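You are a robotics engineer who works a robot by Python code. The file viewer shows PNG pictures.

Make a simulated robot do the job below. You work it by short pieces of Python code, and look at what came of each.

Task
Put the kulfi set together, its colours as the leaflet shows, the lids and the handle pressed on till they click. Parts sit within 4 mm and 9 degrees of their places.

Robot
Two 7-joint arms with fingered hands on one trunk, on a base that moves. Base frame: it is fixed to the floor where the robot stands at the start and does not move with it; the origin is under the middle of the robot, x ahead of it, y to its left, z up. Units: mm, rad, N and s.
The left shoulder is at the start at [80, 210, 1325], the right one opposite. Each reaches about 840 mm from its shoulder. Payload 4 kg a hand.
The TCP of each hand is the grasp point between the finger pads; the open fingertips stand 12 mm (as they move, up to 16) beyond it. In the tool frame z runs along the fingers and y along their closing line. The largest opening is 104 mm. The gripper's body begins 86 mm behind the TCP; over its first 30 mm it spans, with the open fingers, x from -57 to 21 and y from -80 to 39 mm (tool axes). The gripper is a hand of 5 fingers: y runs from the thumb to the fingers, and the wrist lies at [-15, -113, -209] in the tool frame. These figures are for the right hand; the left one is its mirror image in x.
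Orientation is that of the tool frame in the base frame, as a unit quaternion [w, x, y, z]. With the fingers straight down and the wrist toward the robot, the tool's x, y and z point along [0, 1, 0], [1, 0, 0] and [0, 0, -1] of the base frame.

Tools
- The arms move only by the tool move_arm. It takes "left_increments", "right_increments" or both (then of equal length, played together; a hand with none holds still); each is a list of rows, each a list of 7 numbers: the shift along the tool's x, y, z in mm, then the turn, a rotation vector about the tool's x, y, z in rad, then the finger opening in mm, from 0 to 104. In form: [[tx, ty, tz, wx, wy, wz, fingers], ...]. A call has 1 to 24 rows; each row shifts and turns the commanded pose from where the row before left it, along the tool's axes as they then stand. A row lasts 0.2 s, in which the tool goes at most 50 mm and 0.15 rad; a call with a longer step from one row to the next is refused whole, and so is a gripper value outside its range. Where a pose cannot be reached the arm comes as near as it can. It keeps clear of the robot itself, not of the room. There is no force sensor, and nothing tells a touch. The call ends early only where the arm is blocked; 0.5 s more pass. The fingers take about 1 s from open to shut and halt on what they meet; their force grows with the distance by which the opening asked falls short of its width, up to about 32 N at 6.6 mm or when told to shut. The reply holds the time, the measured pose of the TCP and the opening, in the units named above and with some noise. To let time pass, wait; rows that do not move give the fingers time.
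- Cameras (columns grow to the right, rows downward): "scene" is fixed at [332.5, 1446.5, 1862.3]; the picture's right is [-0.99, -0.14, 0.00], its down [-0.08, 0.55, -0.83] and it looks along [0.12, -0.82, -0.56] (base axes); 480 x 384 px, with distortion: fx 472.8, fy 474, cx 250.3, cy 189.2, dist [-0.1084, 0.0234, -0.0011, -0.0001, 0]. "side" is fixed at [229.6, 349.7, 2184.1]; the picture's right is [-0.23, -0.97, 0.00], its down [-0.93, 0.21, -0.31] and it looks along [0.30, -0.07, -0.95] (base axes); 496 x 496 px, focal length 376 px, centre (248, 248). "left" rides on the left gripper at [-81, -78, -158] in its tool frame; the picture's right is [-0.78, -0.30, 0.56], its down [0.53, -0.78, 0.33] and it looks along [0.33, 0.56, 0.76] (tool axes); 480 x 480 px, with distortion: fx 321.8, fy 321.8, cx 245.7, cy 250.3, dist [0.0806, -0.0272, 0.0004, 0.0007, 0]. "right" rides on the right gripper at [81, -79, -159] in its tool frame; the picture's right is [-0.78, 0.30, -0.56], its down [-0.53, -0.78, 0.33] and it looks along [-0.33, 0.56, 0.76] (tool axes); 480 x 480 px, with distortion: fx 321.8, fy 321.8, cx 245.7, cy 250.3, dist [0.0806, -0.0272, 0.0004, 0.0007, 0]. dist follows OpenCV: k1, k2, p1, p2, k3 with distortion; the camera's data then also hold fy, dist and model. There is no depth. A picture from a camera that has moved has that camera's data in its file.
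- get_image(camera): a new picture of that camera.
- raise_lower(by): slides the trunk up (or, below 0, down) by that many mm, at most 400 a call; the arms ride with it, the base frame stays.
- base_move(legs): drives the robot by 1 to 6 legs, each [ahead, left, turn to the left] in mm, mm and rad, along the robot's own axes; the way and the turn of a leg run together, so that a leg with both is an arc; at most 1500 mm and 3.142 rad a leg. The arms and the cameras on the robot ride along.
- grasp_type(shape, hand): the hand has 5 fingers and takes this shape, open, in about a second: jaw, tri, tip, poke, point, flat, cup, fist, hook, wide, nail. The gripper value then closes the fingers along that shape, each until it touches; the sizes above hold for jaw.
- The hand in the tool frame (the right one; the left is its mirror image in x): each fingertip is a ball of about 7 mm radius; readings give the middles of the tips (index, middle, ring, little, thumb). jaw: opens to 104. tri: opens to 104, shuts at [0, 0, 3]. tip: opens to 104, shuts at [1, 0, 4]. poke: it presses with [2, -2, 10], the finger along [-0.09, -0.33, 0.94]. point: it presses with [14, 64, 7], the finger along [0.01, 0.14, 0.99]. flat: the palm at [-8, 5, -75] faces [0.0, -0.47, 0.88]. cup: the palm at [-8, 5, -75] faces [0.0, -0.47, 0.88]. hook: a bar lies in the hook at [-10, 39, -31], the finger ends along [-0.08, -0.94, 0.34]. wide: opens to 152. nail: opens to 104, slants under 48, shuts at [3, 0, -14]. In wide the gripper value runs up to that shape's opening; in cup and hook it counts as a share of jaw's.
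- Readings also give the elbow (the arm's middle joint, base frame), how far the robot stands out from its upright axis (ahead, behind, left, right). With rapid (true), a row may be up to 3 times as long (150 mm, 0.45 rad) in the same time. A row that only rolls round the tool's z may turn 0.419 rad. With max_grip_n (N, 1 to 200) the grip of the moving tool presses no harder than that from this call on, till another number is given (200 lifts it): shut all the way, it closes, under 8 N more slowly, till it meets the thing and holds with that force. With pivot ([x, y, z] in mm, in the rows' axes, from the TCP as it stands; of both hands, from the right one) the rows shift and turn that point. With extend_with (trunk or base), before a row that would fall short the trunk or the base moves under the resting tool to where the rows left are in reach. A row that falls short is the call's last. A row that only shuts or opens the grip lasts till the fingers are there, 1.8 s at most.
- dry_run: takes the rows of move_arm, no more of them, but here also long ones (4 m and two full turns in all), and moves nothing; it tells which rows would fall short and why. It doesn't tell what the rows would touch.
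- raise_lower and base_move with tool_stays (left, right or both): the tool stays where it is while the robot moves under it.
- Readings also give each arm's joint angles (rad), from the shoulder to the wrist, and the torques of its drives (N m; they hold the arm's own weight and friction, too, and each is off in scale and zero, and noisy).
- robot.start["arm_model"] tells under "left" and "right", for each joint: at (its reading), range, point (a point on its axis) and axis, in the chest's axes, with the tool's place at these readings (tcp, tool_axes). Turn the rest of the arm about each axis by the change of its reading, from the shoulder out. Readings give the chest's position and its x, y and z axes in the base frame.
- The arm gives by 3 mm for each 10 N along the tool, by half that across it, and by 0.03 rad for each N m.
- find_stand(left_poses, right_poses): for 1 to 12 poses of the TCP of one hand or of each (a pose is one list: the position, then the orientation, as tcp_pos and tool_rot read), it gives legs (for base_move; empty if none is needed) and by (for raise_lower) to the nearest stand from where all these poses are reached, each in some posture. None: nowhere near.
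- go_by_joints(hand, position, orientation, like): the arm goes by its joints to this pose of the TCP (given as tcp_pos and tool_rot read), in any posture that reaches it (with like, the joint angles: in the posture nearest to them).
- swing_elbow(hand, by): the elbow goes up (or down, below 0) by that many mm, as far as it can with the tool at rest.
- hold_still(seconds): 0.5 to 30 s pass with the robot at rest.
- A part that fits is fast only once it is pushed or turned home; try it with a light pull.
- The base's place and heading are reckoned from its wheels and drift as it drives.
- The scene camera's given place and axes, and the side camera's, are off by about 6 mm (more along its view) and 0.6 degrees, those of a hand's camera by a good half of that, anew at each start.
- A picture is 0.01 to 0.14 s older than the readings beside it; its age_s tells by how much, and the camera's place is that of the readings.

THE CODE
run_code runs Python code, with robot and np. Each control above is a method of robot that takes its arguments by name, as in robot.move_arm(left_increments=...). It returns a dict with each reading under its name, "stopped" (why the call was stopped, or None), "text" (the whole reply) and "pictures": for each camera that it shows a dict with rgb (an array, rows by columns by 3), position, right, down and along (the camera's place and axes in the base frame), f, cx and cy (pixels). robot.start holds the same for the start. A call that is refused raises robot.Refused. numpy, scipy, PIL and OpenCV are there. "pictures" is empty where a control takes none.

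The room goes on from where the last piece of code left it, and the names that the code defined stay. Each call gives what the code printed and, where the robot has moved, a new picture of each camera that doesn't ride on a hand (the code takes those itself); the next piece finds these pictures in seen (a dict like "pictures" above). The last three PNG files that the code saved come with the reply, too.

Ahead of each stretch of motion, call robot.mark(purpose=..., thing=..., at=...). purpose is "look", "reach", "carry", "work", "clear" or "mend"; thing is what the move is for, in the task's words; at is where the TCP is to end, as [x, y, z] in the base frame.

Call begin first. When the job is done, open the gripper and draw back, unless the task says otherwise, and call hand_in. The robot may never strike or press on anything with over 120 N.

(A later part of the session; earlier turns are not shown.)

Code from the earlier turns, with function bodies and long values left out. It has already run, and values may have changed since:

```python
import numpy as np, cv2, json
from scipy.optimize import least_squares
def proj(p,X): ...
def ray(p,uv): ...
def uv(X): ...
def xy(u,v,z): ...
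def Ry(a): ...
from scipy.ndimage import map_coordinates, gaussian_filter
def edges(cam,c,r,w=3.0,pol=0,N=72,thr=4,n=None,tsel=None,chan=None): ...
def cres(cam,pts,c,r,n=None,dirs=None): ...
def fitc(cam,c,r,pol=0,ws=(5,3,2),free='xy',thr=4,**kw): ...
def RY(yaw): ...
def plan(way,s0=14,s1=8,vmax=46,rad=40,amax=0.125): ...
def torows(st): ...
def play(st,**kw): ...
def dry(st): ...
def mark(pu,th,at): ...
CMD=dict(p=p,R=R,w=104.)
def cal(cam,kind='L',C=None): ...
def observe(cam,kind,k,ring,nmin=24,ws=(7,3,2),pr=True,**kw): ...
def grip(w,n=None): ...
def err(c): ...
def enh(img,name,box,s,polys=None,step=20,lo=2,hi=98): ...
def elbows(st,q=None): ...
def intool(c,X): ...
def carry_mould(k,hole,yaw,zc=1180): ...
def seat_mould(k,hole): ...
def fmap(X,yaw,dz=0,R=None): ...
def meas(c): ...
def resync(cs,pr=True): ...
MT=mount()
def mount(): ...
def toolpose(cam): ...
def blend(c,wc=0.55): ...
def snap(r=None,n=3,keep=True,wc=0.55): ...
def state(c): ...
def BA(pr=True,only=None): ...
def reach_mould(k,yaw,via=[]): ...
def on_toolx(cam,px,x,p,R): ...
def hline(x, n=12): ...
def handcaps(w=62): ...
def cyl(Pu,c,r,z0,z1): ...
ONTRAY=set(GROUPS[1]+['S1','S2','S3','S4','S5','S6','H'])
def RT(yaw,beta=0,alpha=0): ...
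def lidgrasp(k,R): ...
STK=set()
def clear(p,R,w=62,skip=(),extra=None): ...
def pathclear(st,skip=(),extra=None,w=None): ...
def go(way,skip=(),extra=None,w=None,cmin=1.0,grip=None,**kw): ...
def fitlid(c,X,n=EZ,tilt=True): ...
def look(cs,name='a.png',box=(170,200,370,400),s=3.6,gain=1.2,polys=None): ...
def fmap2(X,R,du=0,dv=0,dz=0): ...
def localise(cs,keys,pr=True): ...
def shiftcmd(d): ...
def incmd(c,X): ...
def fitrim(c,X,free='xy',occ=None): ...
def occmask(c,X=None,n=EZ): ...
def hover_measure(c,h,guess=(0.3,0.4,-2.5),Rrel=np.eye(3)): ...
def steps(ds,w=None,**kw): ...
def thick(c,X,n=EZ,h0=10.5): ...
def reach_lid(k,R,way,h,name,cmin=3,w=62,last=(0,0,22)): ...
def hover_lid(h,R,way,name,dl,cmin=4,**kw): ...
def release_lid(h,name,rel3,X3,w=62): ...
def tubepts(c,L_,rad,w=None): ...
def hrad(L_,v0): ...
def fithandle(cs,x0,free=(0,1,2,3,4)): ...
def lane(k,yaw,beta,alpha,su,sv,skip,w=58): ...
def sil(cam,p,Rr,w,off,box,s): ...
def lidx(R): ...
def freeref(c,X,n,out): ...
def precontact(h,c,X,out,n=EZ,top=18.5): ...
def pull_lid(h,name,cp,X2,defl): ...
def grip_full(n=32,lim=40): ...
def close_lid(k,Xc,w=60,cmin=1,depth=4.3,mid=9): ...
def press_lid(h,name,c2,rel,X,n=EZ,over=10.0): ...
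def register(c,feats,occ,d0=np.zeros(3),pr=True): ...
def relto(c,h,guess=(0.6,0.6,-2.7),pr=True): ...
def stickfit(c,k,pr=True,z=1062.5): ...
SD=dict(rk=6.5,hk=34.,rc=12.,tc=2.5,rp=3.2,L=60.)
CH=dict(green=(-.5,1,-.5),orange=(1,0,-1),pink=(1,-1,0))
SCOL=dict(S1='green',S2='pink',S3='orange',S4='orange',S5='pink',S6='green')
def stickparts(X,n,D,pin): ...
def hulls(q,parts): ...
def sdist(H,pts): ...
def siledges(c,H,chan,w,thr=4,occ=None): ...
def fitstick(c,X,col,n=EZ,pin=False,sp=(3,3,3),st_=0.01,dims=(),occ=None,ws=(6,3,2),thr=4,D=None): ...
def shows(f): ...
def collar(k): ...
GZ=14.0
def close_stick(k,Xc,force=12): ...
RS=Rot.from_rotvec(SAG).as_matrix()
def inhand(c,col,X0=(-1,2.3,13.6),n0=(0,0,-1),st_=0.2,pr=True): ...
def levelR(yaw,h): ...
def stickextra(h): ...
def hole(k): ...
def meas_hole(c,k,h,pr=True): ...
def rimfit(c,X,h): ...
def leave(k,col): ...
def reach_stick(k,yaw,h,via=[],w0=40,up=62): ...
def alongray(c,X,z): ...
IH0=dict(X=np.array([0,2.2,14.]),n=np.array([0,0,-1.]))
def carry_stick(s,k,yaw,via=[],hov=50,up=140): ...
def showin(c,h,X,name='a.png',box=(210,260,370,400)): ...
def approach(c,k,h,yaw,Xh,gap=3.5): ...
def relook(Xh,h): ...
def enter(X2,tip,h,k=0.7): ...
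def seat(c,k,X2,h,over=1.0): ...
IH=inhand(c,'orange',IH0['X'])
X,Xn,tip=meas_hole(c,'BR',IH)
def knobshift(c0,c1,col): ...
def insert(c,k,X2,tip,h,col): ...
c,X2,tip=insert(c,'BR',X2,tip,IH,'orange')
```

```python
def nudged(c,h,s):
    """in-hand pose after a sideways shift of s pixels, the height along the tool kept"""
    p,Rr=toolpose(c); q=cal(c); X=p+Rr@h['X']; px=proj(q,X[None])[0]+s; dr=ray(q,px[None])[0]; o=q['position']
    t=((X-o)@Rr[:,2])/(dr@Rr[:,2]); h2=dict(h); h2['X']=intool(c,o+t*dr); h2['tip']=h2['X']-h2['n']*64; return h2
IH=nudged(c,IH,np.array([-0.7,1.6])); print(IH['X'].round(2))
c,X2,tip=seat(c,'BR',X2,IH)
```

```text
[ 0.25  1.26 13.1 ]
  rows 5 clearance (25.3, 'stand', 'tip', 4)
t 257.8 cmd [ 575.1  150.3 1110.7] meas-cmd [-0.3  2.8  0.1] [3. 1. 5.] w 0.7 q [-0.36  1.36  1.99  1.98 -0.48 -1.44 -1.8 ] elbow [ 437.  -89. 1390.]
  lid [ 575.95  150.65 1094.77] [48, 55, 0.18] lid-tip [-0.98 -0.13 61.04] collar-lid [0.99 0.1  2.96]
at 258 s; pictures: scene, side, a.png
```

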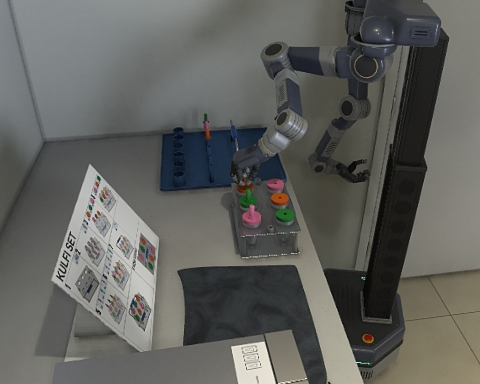

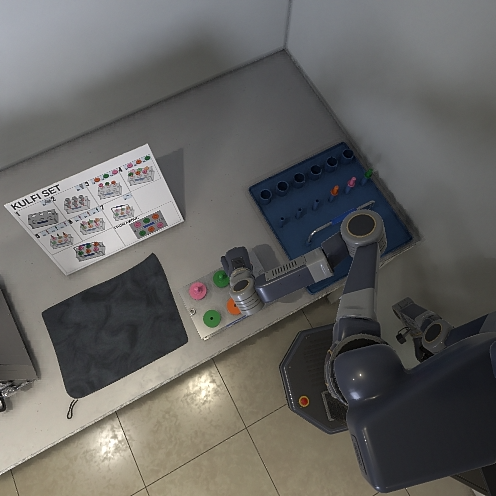

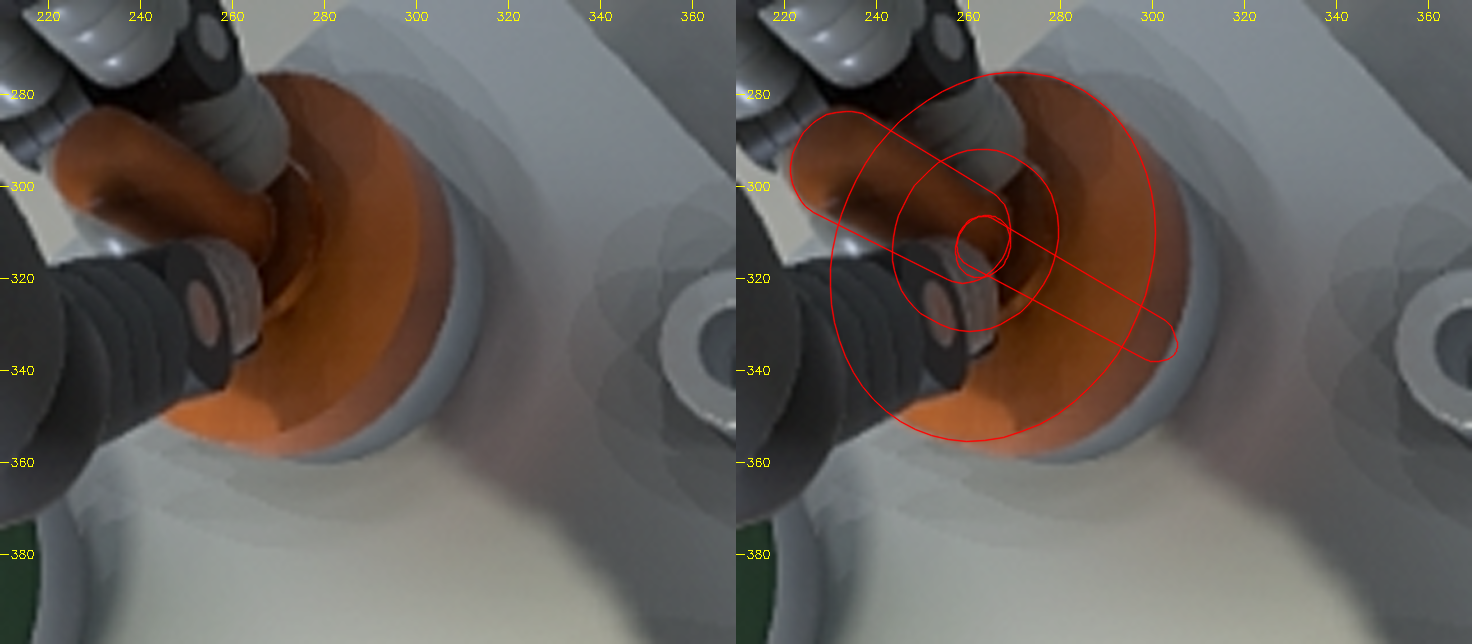

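```python
STK.add('BR')
for yaw in (-15,-25,-32,-38,-45):
    R=RT(yaw); tg=collar('S6')+[0,0,GZ]
    way=[(CMD['p']+[0,0,62],CMD['R'],40,32),(tg+[0,0,82],R,40,30),(tg+[0,0,36],R,38)]
    st=plan(way,s0=12,s1=10); w0=CMD['w']; CMD['w']=32
    print(yaw,len(st),pathclear(st,('BR','stkBR')),clear(tg,R,30,('S6','tube6')),dry(st+[(tg,R,30)])[:150]); CMD['w']=w0
for k in ('FL','FM','FR'):
    for yaw in (-20,-12,0):
        R=RT(yaw); print(k,yaw,clear(hole(k)+[0,0,16],R,34,(k,'stand')),dry([(hole(k)+[0,0,130],R,0),(hole(k)+[0,0,16],R,0)])[:100])
```

```text
-15 18 (-20.8, 'wall', 'cam', 16) (-20.8, 'wall', 'cam') every row is in reach
-25 18 (-0.6, 'wall', 'cam', 16) (-0.6, 'wall', 'cam') every row is in reach
-32 18 (14.1, 'wall', 'cam', 16) (14.1, 'wall', 'cam') every row is in reach
-38 18 (16.0, 'S6', 'tip', 17) (18.9, 'wall', 'idx') every row is in reach
-45 18 (14.5, 'wall', 'idx', 16) (15.9, 'wall', 'idx') every row is in reach
FL -20 (33.0, 'FM', 'tip') every row is in reach
FL -12 (32.0, 'stkBL', 'mid') every row is in reach
FL 0 (29.7, 'KL', 'tip') every row is in reach
FM -20 (31.9, 'stkBM', 'mid') every row is in reach
FM -12 (30.7, 'stkBM', 'mid') every row is in reach
FM 0 (31.9, 'stkBM', 'mid') every row is in reach
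FR -20 (27.9, 'KR', 'tip') every row is in reach
FR -12 (28.4, 'KR', 'tip') every row is in reach
FR 0 (30.4, 'KR', 'tip') every row is in reach
at 258 s; pictures: scene, side
```

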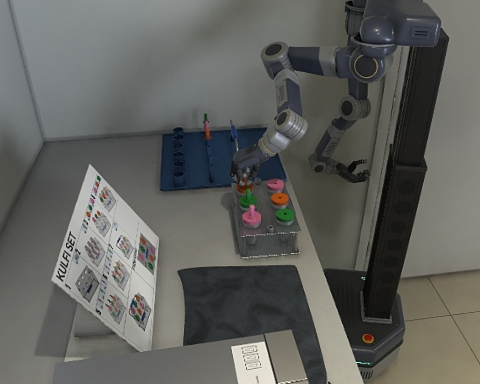

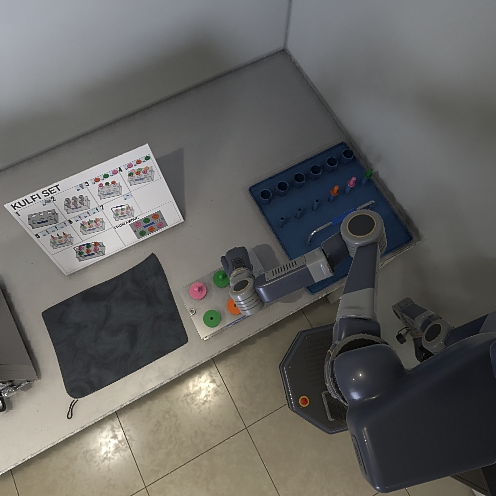

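```python
leave('BR','orange')
c,f,Xc=reach_stick('S6',-38,'BR')
Xa=incmd(c,alongray(c,f['X'],1061.0)); print(uv(Xa).round(1))
look([c,c],'a.png',box=(200,230,360,390),s=4.5,polys=[None,f['H']])
```

```text
rows 18 clearance (9.9, 'stkBR', 'tip', 0)
t 263.9 cmd [ 666.5 -368.4 1112.5] meas-cmd [-0.4  2.7  0. ] [ 0. -5.  6.] w 38.6 q [-0.89  1.4   1.78  0.71 -1.4  -0.68 -0.34] elbow [ 313. -180. 1400.]
  stick [ 667.37 -369.17 1061.  ] tilt [-0.  0.] {'rk': 6.45, 'hk': 33.0, 'rc': 12.0, 'tc': 3.0, 'rp': 3.5, 'L': 61.0, 'rt': 2.25, 'tl': 4.0} 106 106 0.13
  in cmd [ 667.5 -370.3 1061. ]
[ 667.5 -370.3 1061. ]
at 264 s; pictures: scene, side, a.png
```

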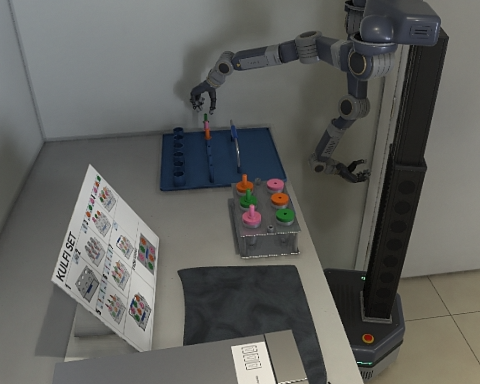

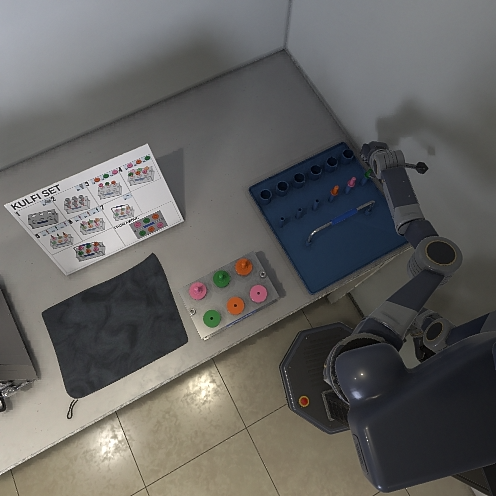

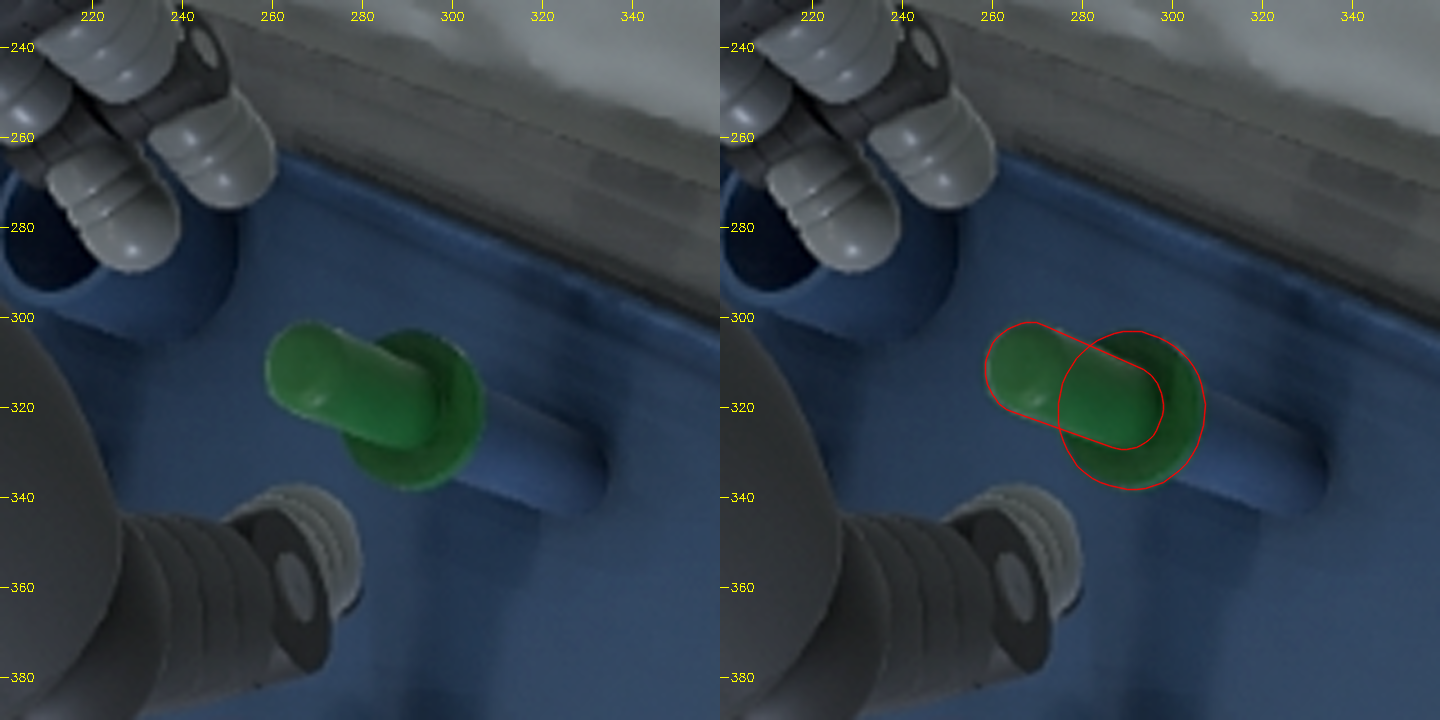

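```python
c1,f1=close_stick('S6',Xa+CMD['R']@[-0.9,0,0]+[0,0,0.5])
print('  at known height',intool(c1,alongray(c1,f1['X'],1061.0)).round(2))
look([c1,c1],'a.png',box=(200,230,360,390),s=4.5,polys=[None,f1['H']])
```

```text
rows 4 clearance (17.2, 'wall', 'idx', 1)
t 265.2 cmd [ 665.6 -369.8 1075.5] meas-cmd [-0.   2.4  1.8] [ 0. -4.  7.] w 25.4 q [-0.86  1.34  1.8   0.63 -1.43 -0.62 -0.3 ] elbow [ 319. -173. 1381.]
  in tool [ 0.51  2.2  16.57] 100 100 0.15
  at known height [-0.07  1.6  15.3 ]
at 265 s; pictures: scene, side, a.png
```

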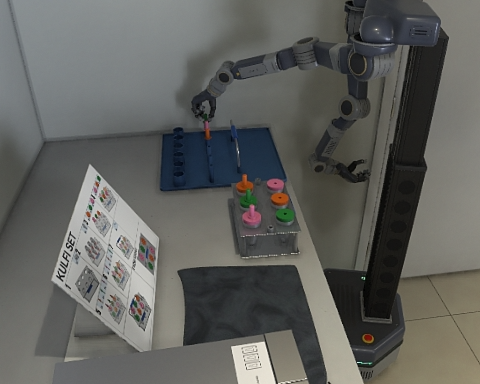

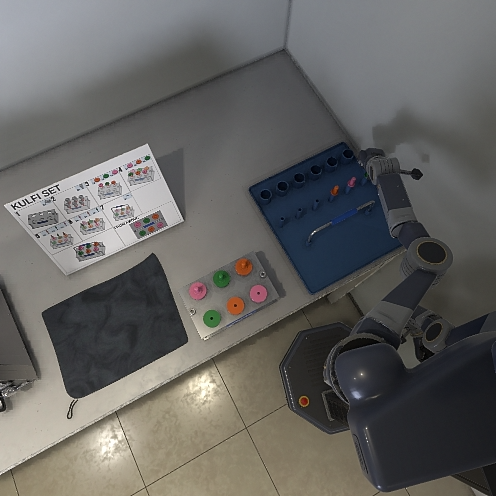

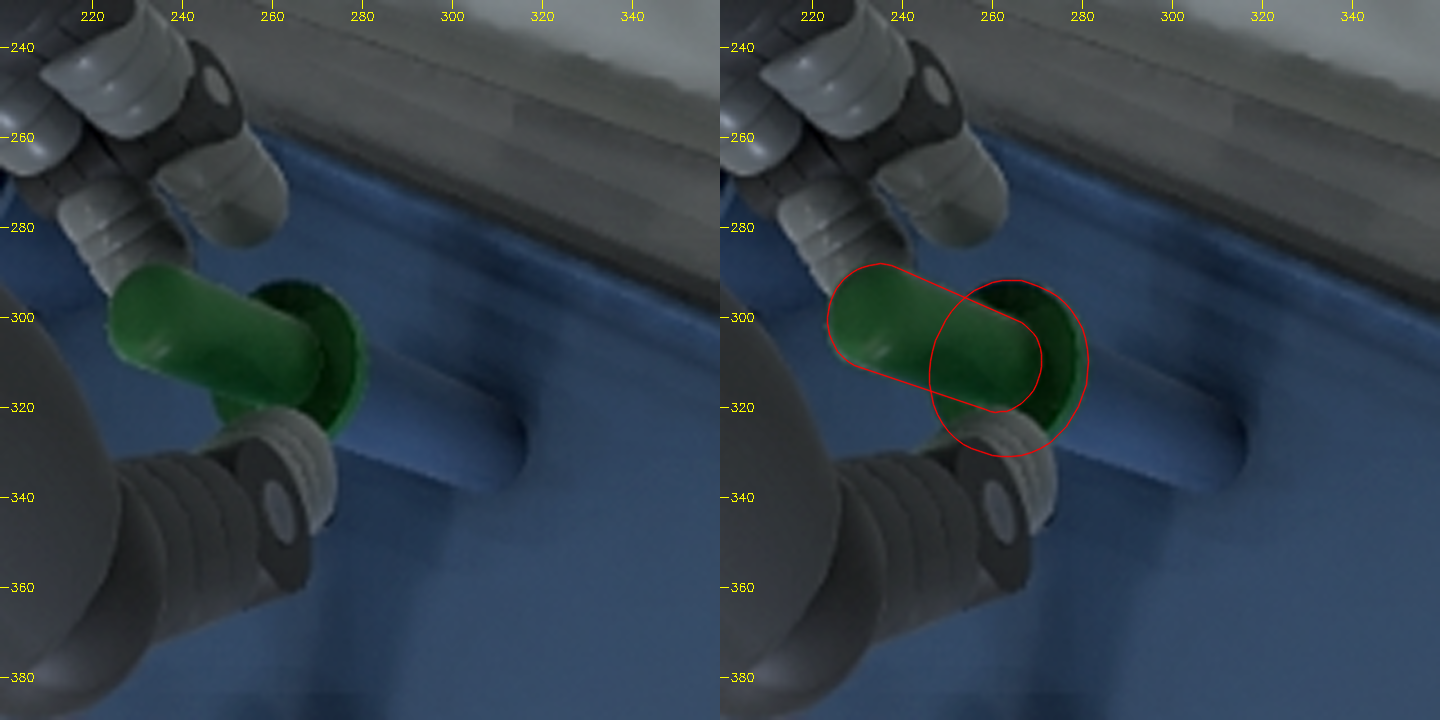

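```python
def carry_stick(s,k,yaw,via=[],hov=52,up=145,force=8):
    R=RT(yaw); tg=hole(k)+[0,0,hov]-R@RS@IH0['tip']
    way=[(CMD['p']+[0,0,up],CMD['R'],0,58)]+via+[(tg,R,0)]
    st=plan(way,s0=8,s1=9); b=pathclear(st,(s,'tube'+s[1]),stickextra(IH0),10); t=dry([(p_,R_,CMD['w']) for p_,R_,_ in st]); print(len(st),b,t[:200])
    if b[0]<4 or 'every row' not in t: raise RuntimeError('plan')
    r=grip_full(force,lim=10); print('  width',r['left_width'])
    ONTRAY.discard(s); mark('carry',SCOL[s]+' stick',tg-[0,0,hov+61])
    go(way,skip=('tube'+s[1],),extra=stickextra(IH0),w=10,cmin=4,s0=8,s1=9)
    c=snap(n=6); state(c); return c
c=carry_stick('S6','FL',-12)
IH=inhand(c,'green',IH0['X']); X,Xn,tip=meas_hole(c,'FL',IH); showin(c,IH,X)
```

```text
22 (20.3, 'wall', 'idx', 0) every row is in reach
  width 3.0
  rows 22 clearance (20.3, 'wall', 'idx', 0)
t 271.9 cmd [ 481.   304.8 1225.6] meas-cmd [-2.2  2.7 -0.7] [ 0. -2.  0.] w 2.4 q [ 0.28  1.73  1.72  2.   -1.13 -1.76 -2.2 ] elbow [ 504.   83. 1496.]
  in hand [ 1.61  2.41 17.6 ] [-0.011  0.063 -0.998] tip [ 2.29 -1.62 81.46] 96 100 0.23
  lid [ 484.14  304.1  1094.07] 102 0.13  at nominal height [ 483.65  303.81 1095.6 ]  lid-tip [  5.18  -4.52 -49.73] [  4.68  -4.81 -48.2 ] lean [ 3.3 -1.4]
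at 272 s; pictures: scene, side, a.png
```

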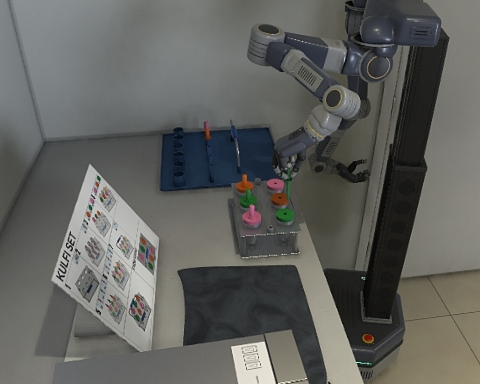

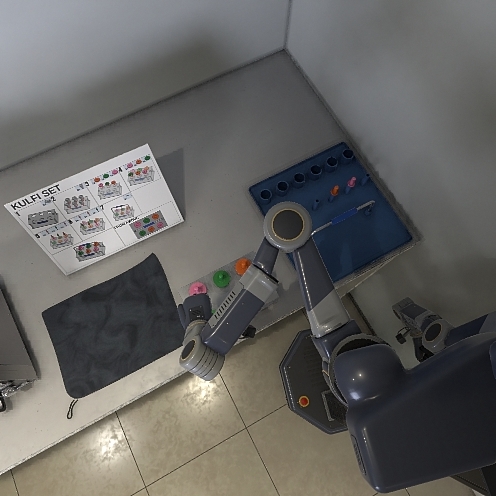

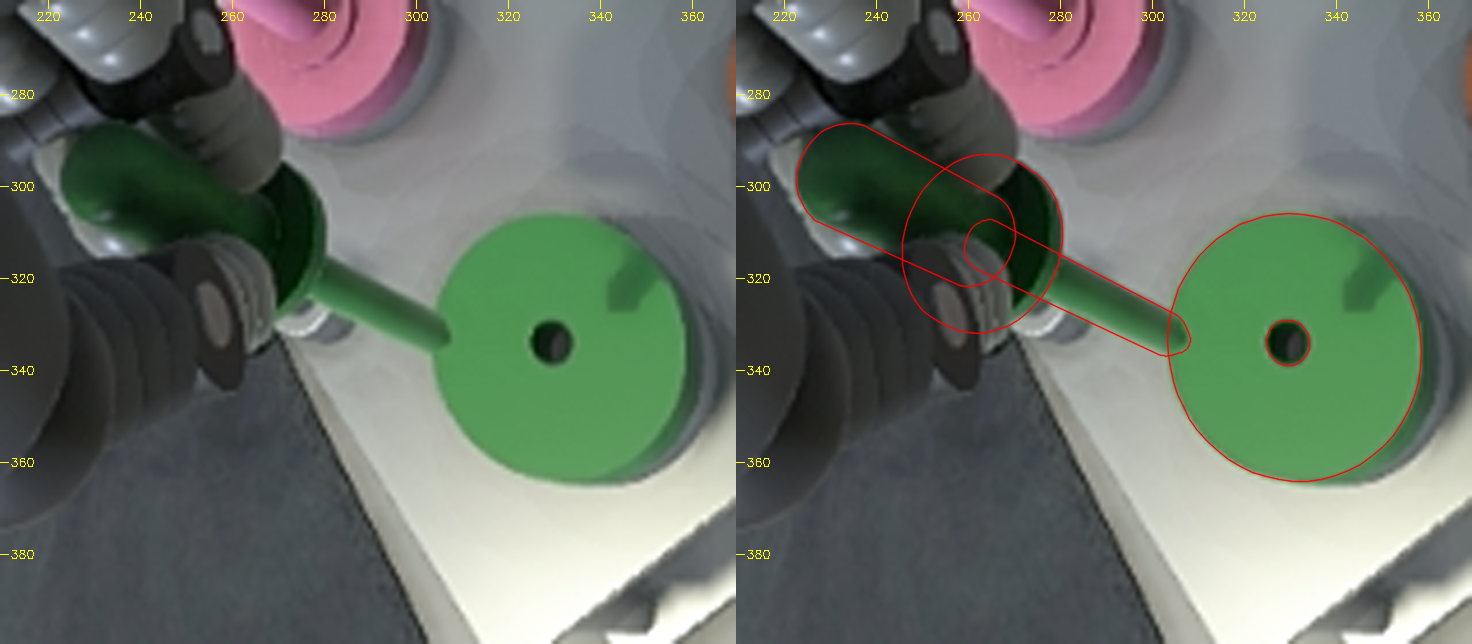

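```python
def rescale(h,z):
    o=MT[0]; s=(z-o[2])/(h['X'][2]-o[2]); h2=dict(h); h2['X']=o+(h['X']-o)*s; h2['tip']=o+(h['tip']-o)*s; return h2
IH=rescale(IH,16.7); print(IH['X'].round(2),IH['tip'].round(2))
c,X2,tip=approach(c,'FL',IH,-12,(X+Xn)/2+0.8*xy(1,0,0))
```

```text
[ 1.19  2.   16.7 ] [ 1.86 -2.01 80.25]
  rows 4 clearance (21.7, 'stand', 'part', 3)
t 273.2 cmd [ 482.4  302.5 1178.9] meas-cmd [-2.3  0.9 -0. ] [-2. -1.  4.] w 2.6 q [ 0.34  1.65  1.88  1.98 -0.99 -1.74 -2.3 ] elbow [ 507.  102. 1474.]
  lid [ 483.71  304.93 1094.84] [82, 84, 0.17] lid-tip [-0.84  1.8  -3.81] lean [-0.   0.1]
at 273 s; pictures: scene, side, a.png
```

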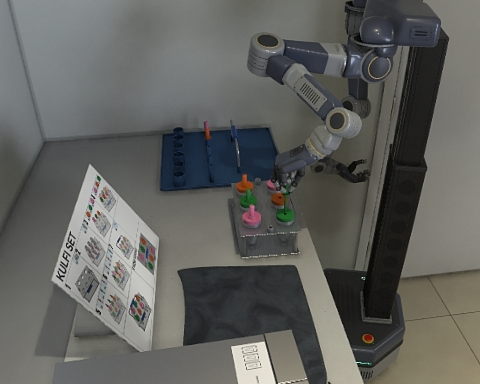

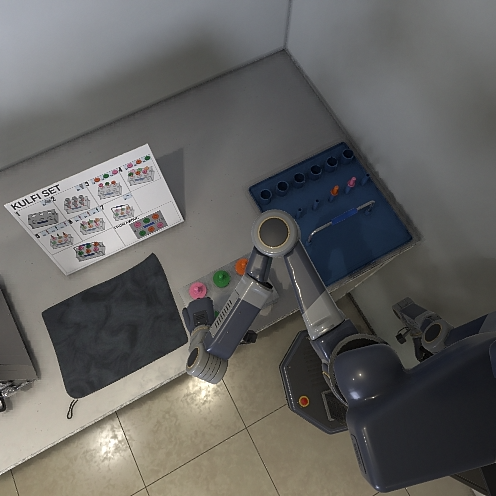

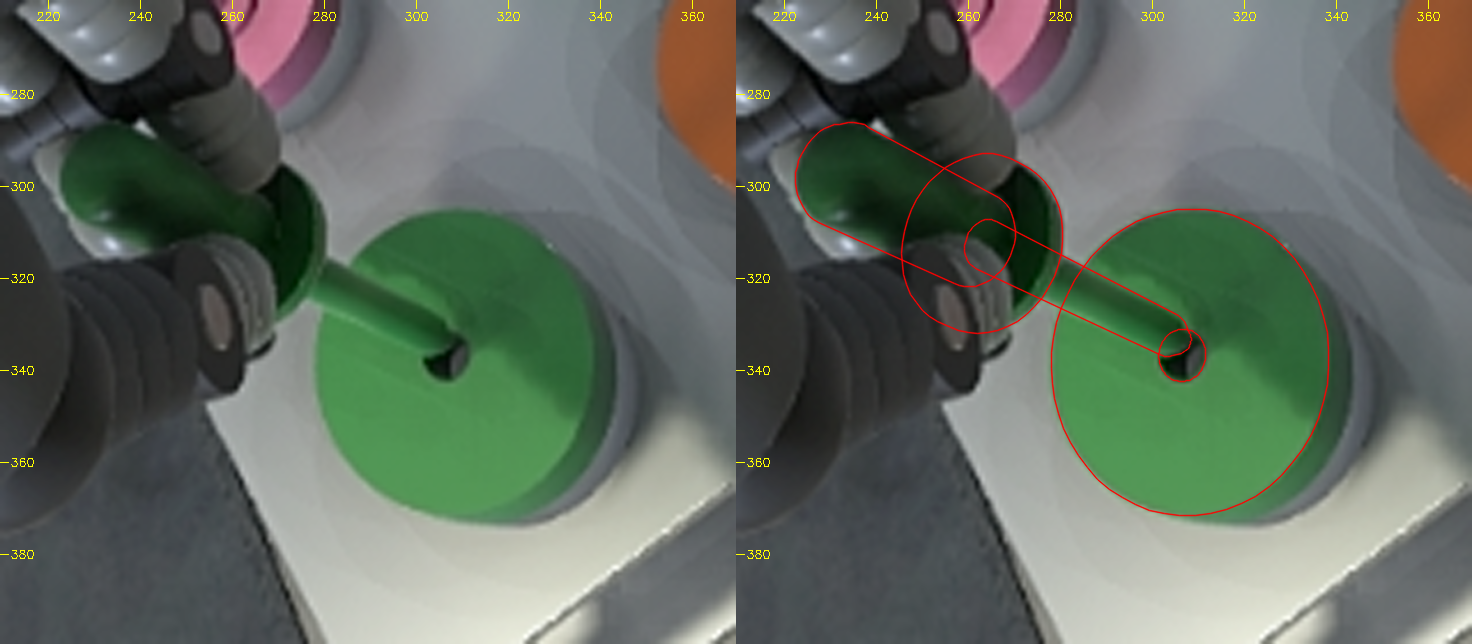

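```python
def enter(X2,tip,h,k=0.85):
    e=(X2-tip)*[1,1,0]*k
    steps(([e+[0,0,-1],[0,0,-2.5]] if np.linalg.norm(e)>1.2 else [e+[0,0,-3.5]])+[[0,0,-4.5],[0,0,-6.5]])
    return relook(X2,h)
def insert(c,k,X2,tip,h,col):
    c2,X3,tip3=enter(X2,tip,h); s,m=knobshift(c,c2,col); print('  knob shift',s,m)
    if np.abs(s).max()>1 or m<0.85 or np.linalg.norm((X3-tip3)[:2])>1.8: print('CHECK'); return c2,X3,tip3
    showin(c2,h,X3,'b.png')
    return seat(c2,k,X3,h)
c,X2,tip=insert(c,'FL',X2,tip,IH,'green')
```

```text
t 274.3 cmd [ 481.7  304.  1164.4] meas-cmd [-0.9  2.2 -2. ] [-3. -2.  5.] w 2.6 q [ 0.35  1.61  1.92  1.96 -0.95 -1.72 -2.31] elbow [ 509.  108. 1462.]
  lid [ 484.4   304.56 1094.84] [68, 70, 0.15] lid-tip [-0.06 -0.65 11.56] collar-lid [ 0.05  0.8  52.11]
  knob shift [0 0] 1.0
  rows 4 clearance (29.7, 'stand', 'tip', 3)
t 275.5 cmd [ 481.6  303.4 1115. ] meas-cmd [-0.4  1.5 -2.3] [-2. -1.  5.] w 3.2 q [ 0.38  1.51  2.05  1.9  -0.83 -1.66 -2.37] elbow [ 508.  117. 1432.]
  lid [ 484.24  304.48 1094.84] [39, 45, 0.2] lid-tip [-0.38  0.16 61.06] collar-lid [ 0.4  -0.04  2.62]
at 276 s; pictures: scene, side, b.png, a.png
```

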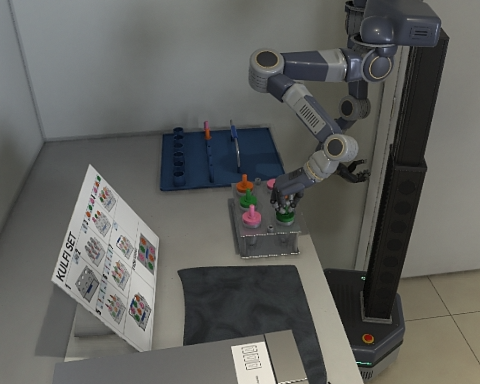

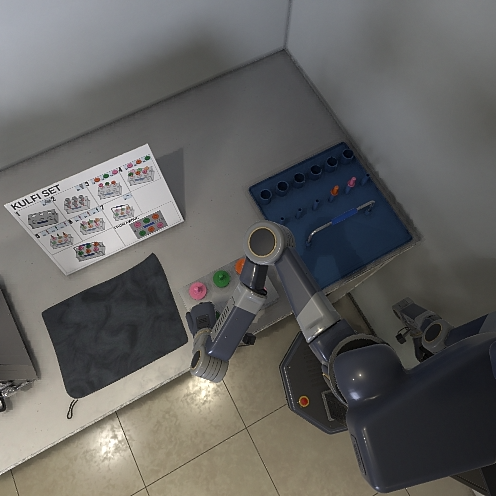

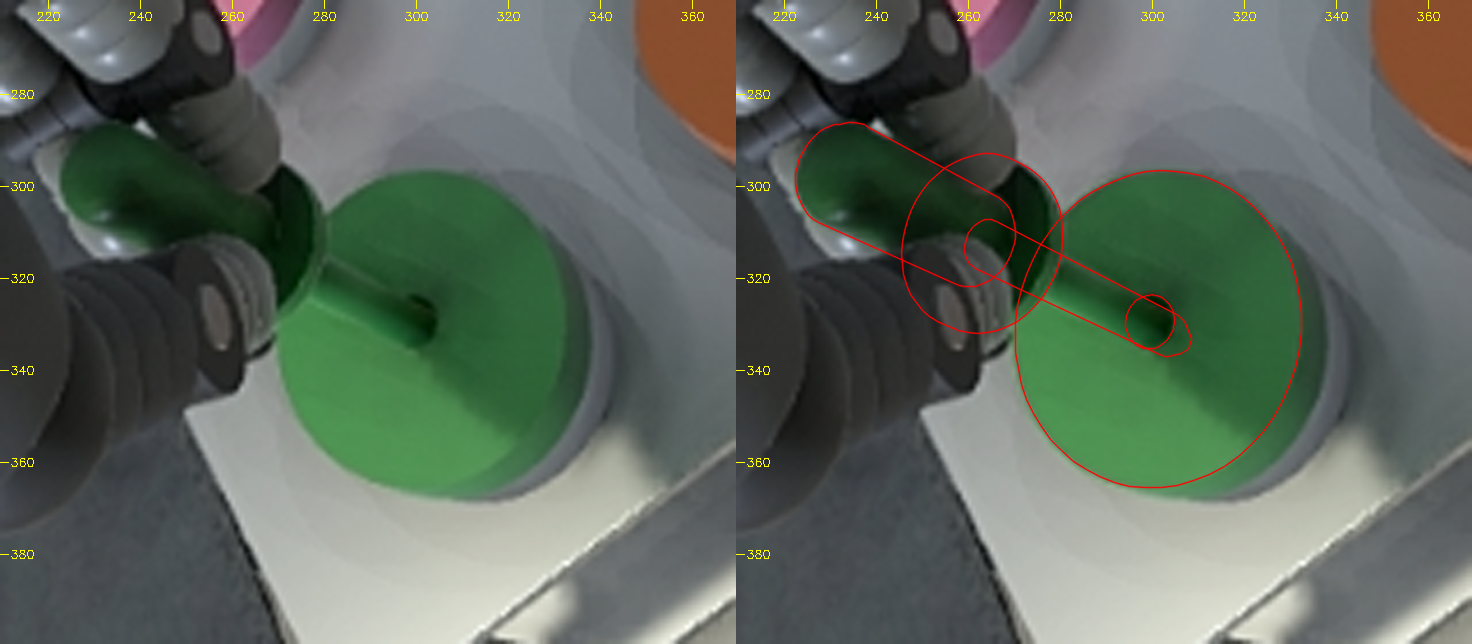

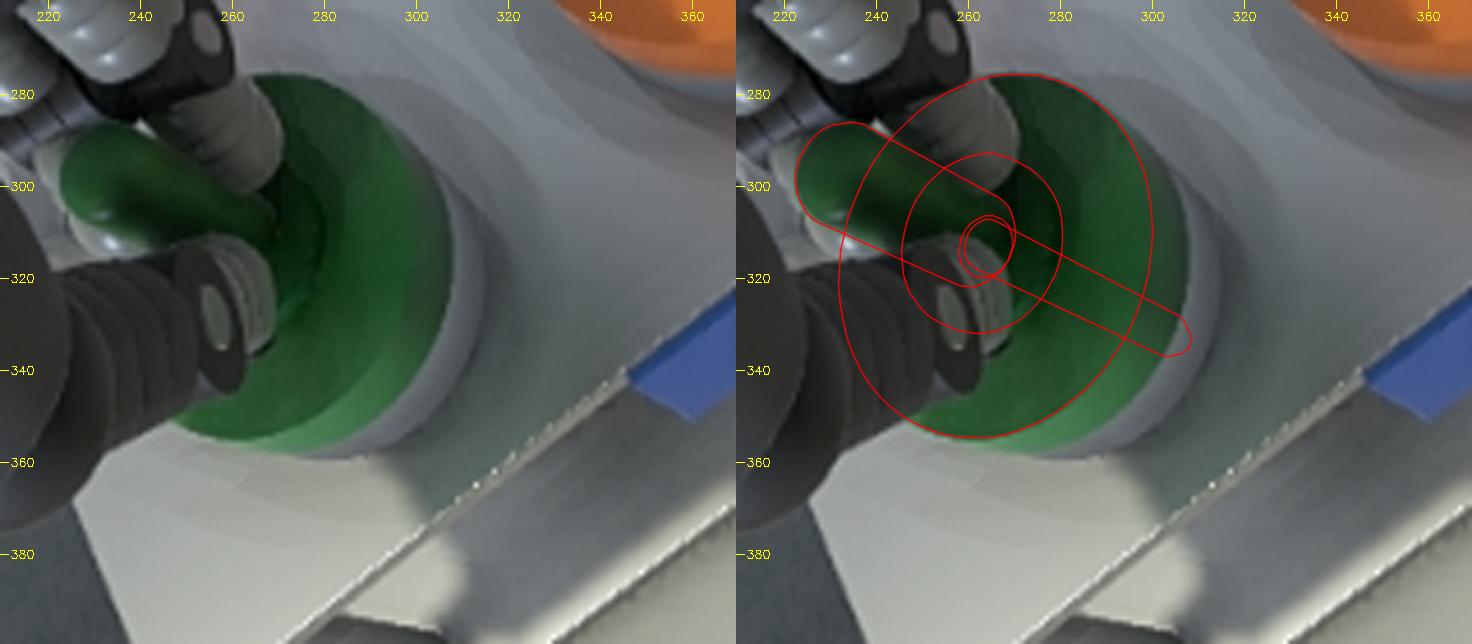

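```python
leave('FL','green')
c,f,Xc=reach_stick('S4',-15,'FL',up=66)
Xa=incmd(c,alongray(c,f['X'],1061.0)); print(uv(Xa).round(1))
look([c,c],'a.png',box=(200,230,360,390),s=4.5,polys=[None,f['H']])
```

```text
rows 19 clearance (9.6, 'stkFL', 'tip', 0)
t 282.1 cmd [ 666.5 -236.4 1112.5] meas-cmd [ 1.2  3.4 -0.3] [ 4. -2.  1.] w 39.6 q [-1.01  1.5   1.94  1.21 -1.42 -0.58 -0.34] elbow [ 281. -194. 1431.]
  stick [ 665.81 -237.92 1061.35] tilt [-0.2  0. ] {'rk': 6.45, 'hk': 33.0, 'rc': 12.0, 'tc': 3.0, 'rp': 3.5, 'L': 61.0, 'rt': 2.25, 'tl': 4.0} 108 108 0.12
  in cmd [ 665.2 -239.5 1061.5]
[ 665.4 -239.4 1061.1]
at 282 s; pictures: scene, side, a.png
```

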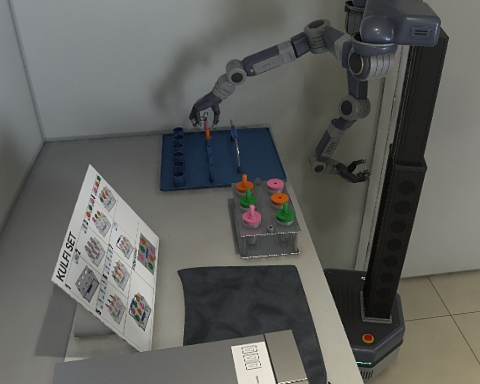

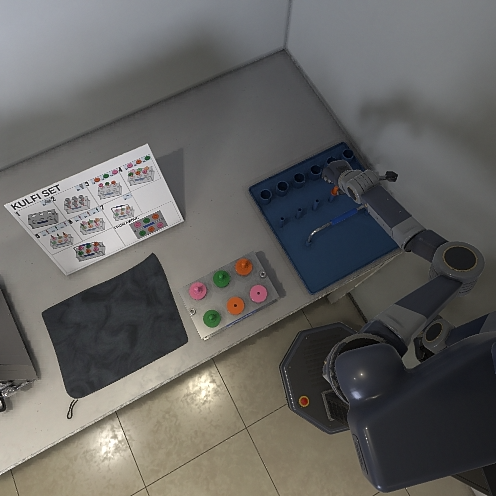

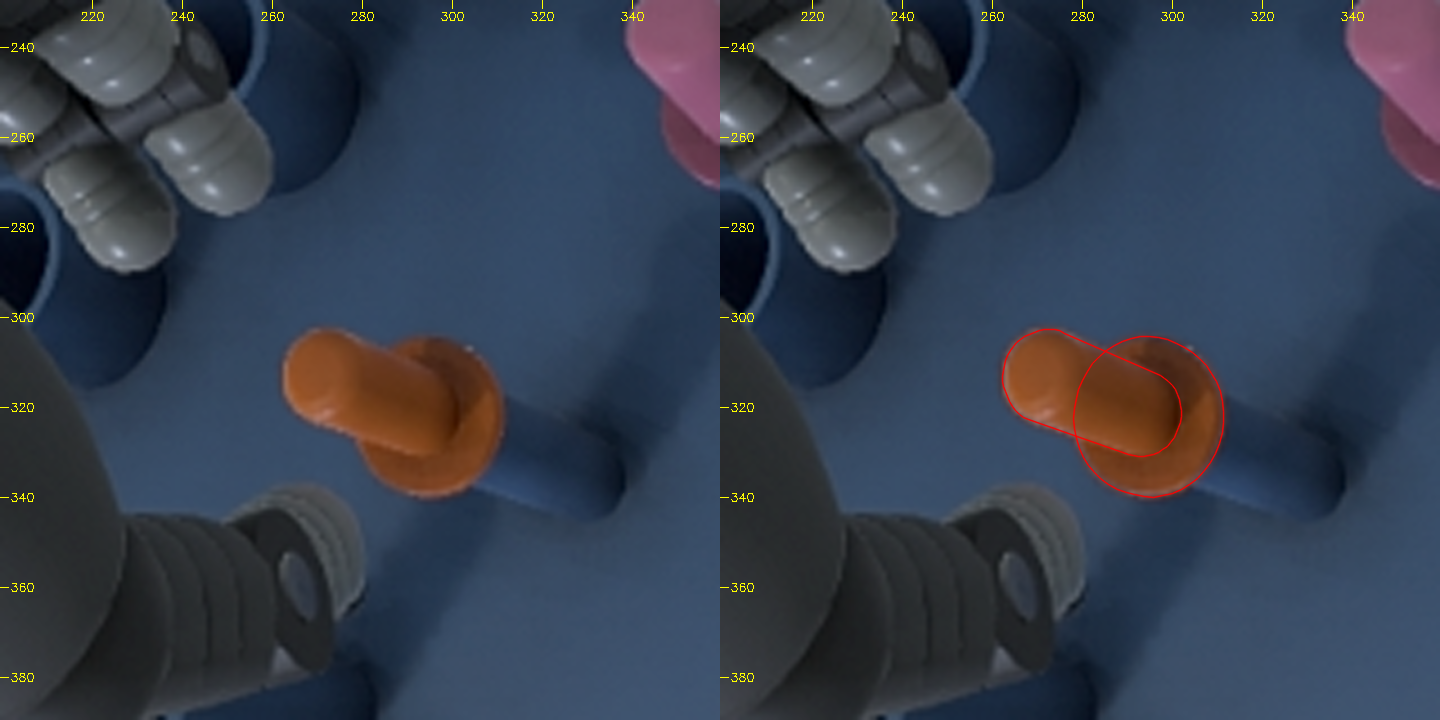

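```python
c1,f1=close_stick('S4',Xa+CMD['R']@[-0.5,0,0]+[0,0,0.3])
xk=intool(c1,alongray(c1,f1['X'],1061.0)); print('  at known height',xk.round(2))
look([c1,c1],'b.png',box=(200,230,360,390),s=4.5,polys=[None,f1['H']])
if abs(xk[0]-0.3)<1.6 and abs(xk[1]-2)<2:
    c=carry_stick('S4','FM',-12)
    IH=inhand(c,'orange',IH0['X']); X,Xn,tip=meas_hole(c,'FM',IH); showin(c,IH,X)
```

```text
rows 4 clearance (33.0, 'S5', 'tip', 3)
t 283.3 cmd [ 663.5 -239.2 1075.4] meas-cmd [ 0.8  4.7 -1. ] [ 5. -2.  2.] w 31.2 q [-1.    1.43  1.98  1.16 -1.38 -0.51 -0.34] elbow [ 282. -189. 1409.]
  in tool [-0.06  3.08 14.02] 117 121 0.14
  at known height [-0.06  3.07 14.  ]
18 (35.8, 'S5', 'idx', 0) every row is in reach
  width 4.9
  rows 18 clearance (35.8, 'S5', 'idx', 0)
t 289.6 cmd [ 481.6  227.8 1225.6] meas-cmd [-3.3 -0.2  0.1] [ 3. -3.  4.] w 4.1 q [-0.03  1.71  1.68  2.23 -1.06 -1.75 -2.12] elbow [ 490.   -5. 1486.]
  in hand [ 1.31  2.46 15.34] [ 0.01   0.054 -0.998] tip [ 0.7  -1.02 79.24] 116 120 0.25
  lid [ 484.4   227.76 1093.48] 111 0.1  at nominal height [ 483.76  227.41 1095.6 ]  lid-tip [  4.97  -0.97 -52.93] [  4.32  -1.33 -50.81] lean [ 3.  -0.2]
at 290 s; pictures: scene, side, b.png, a.png
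```

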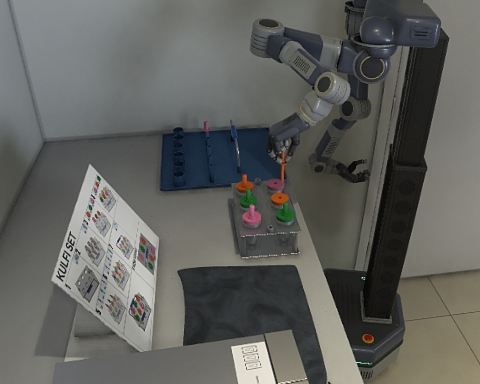

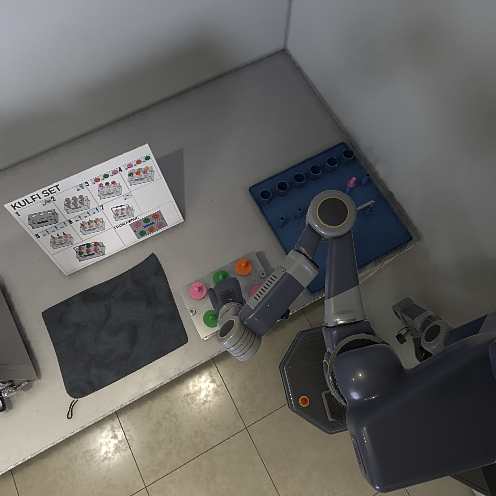

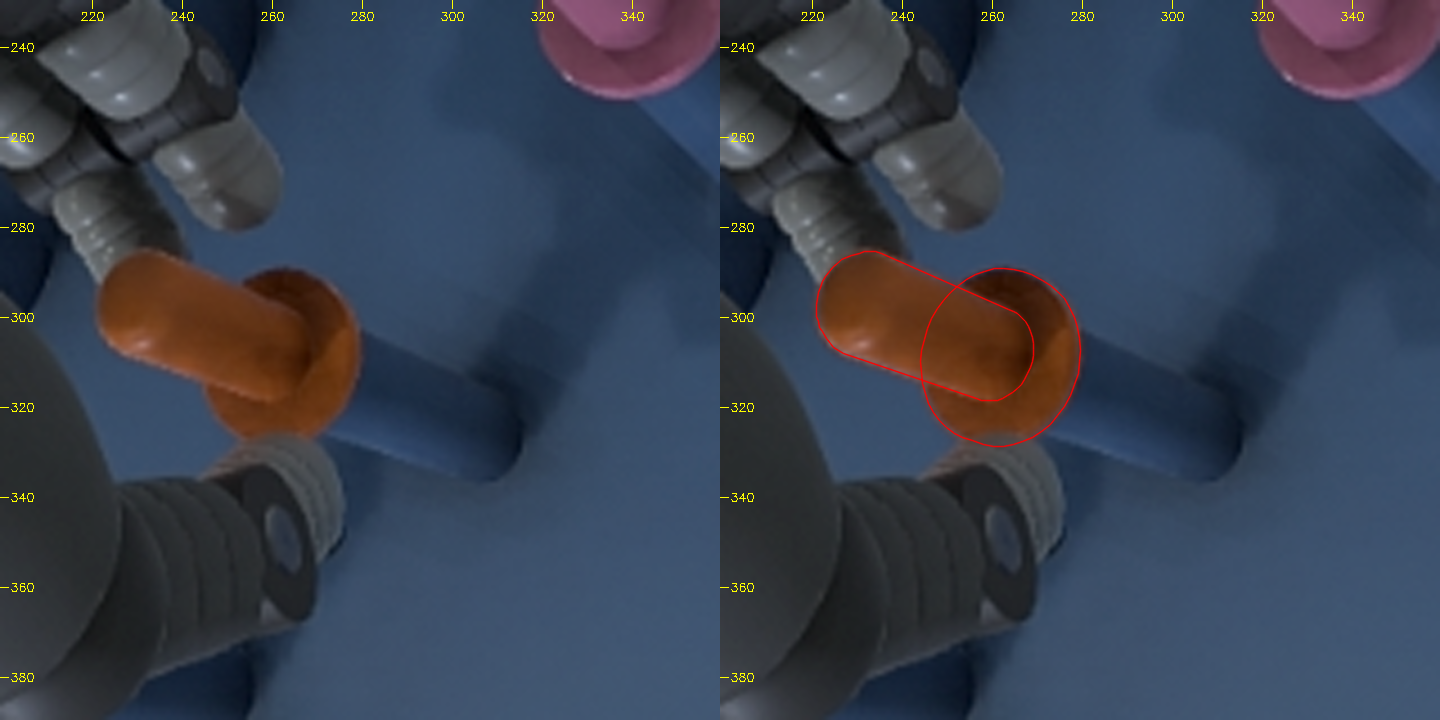

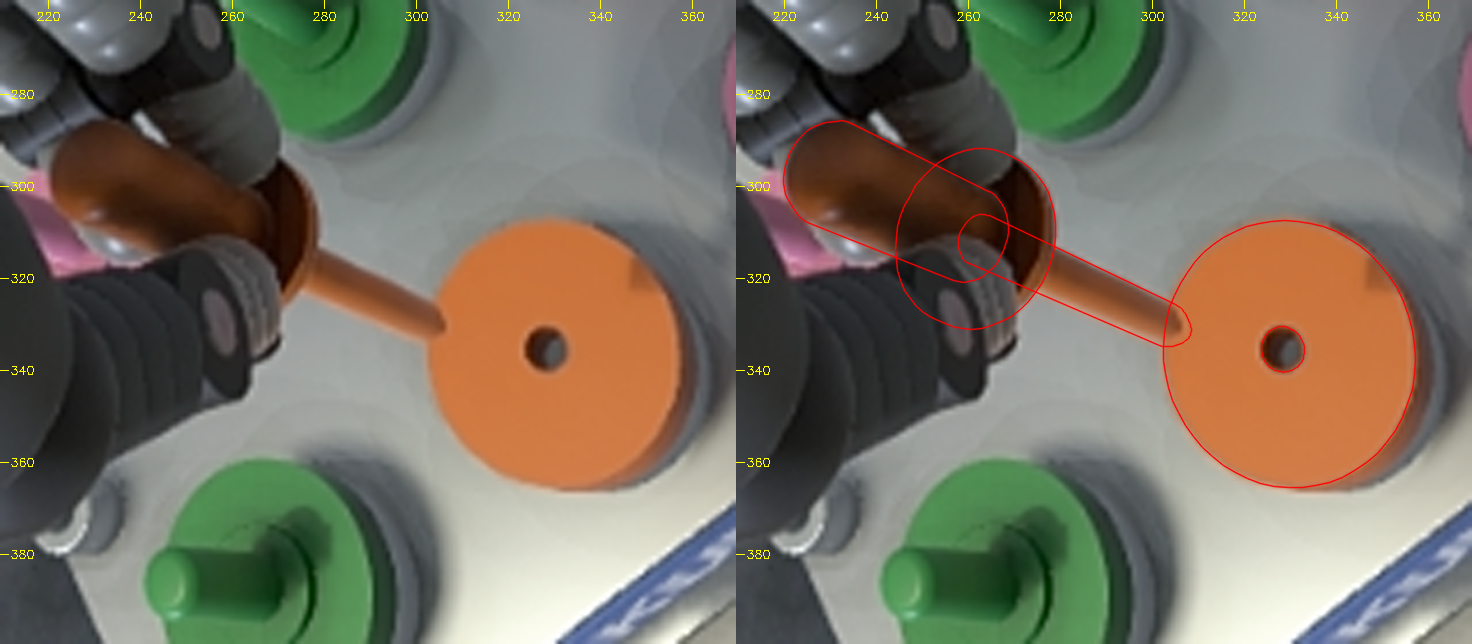

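```python
def tipend(c,h):
    p,Rr=toolpose(c); q=cal(c); A=proj(q,np.array([p+Rr@(h['tip']+h['n']*20),p+Rr@h['tip']])); d=A[1]-A[0]; d/=np.linalg.norm(d)
    s=np.arange(-4,7,0.1); pts=A[1]+s[:,None]*d; im=c['rgb'].astype(np.float32).mean(2)
    pr=gaussian_filter(map_coordinates(im,[pts[:,1],pts[:,0]],order=1),4); g=np.gradient(pr,0.1); j=np.argmax(g[5:-5])+5
    return pts[j],round(float(s[j]),2),round(float(g[j]),1)
def refit(c,h,z0,wt=4,sz=1.0):
    p,Rr=toolpose(c); q=cal(c); e,s_,g_=tipend(c,h); pts=h['f']['pts']; pts=pts[np.linalg.norm(pts-e,axis=1)>5]
    def un(x): n=h['n']+np.r_[x[3:5],0]; return h['X']+x[:3],n/np.linalg.norm(n)
    def res(x):
        X_,n_=un(x); H=hulls(q,stickparts(p+Rr@X_,Rr@n_,SD,True)); return np.r_[sdist(H,pts),np.repeat(sdist(H,e[None]),wt*2),0.3*(X_[2]-z0)/sz]
    E=np.diag([.05,.05,.05,.001,.001])
    s=least_squares(res,np.zeros(5),jac=lambda x:np.stack([(res(x+d)-res(x-d))/(2*d.sum()) for d in E],1),loss='soft_l1',f_scale=0.35,x_scale=[1,1,1,.02,.02],max_nfev=20)
    h2=dict(h); h2['X'],h2['n']=un(s.x); h2['tip']=h2['X']-h2['n']*64
    print('  tip end',e.round(1),s_,g_,'refit',h2['X'].round(2),h2['n'].round(3),'tip',h2['tip'].round(2),'res tip',s.fun[len(pts)].round(2),np.median(np.abs(s.fun)).round(2)); return h2
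IH=refit(c,IH,14.0); X,Xn,tip=meas_hole(c,'FM',IH); showin(c,IH,X)
```

```text
tip end [306.4 331.5] 0.7 28.8 refit [ 0.78  1.95 13.83] [-0.008  0.035 -0.999] tip [ 1.3  -0.31 77.79] res tip -0.06 0.15
  lid [ 484.4   227.76 1093.48] 111 0.1  at nominal height [ 483.76  227.41 1095.6 ]  lid-tip [  4.16  -1.42 -54.4 ] [  3.51  -1.77 -52.27] lean [ 1.8 -1. ]
at 290 s; pictures: a.png
```

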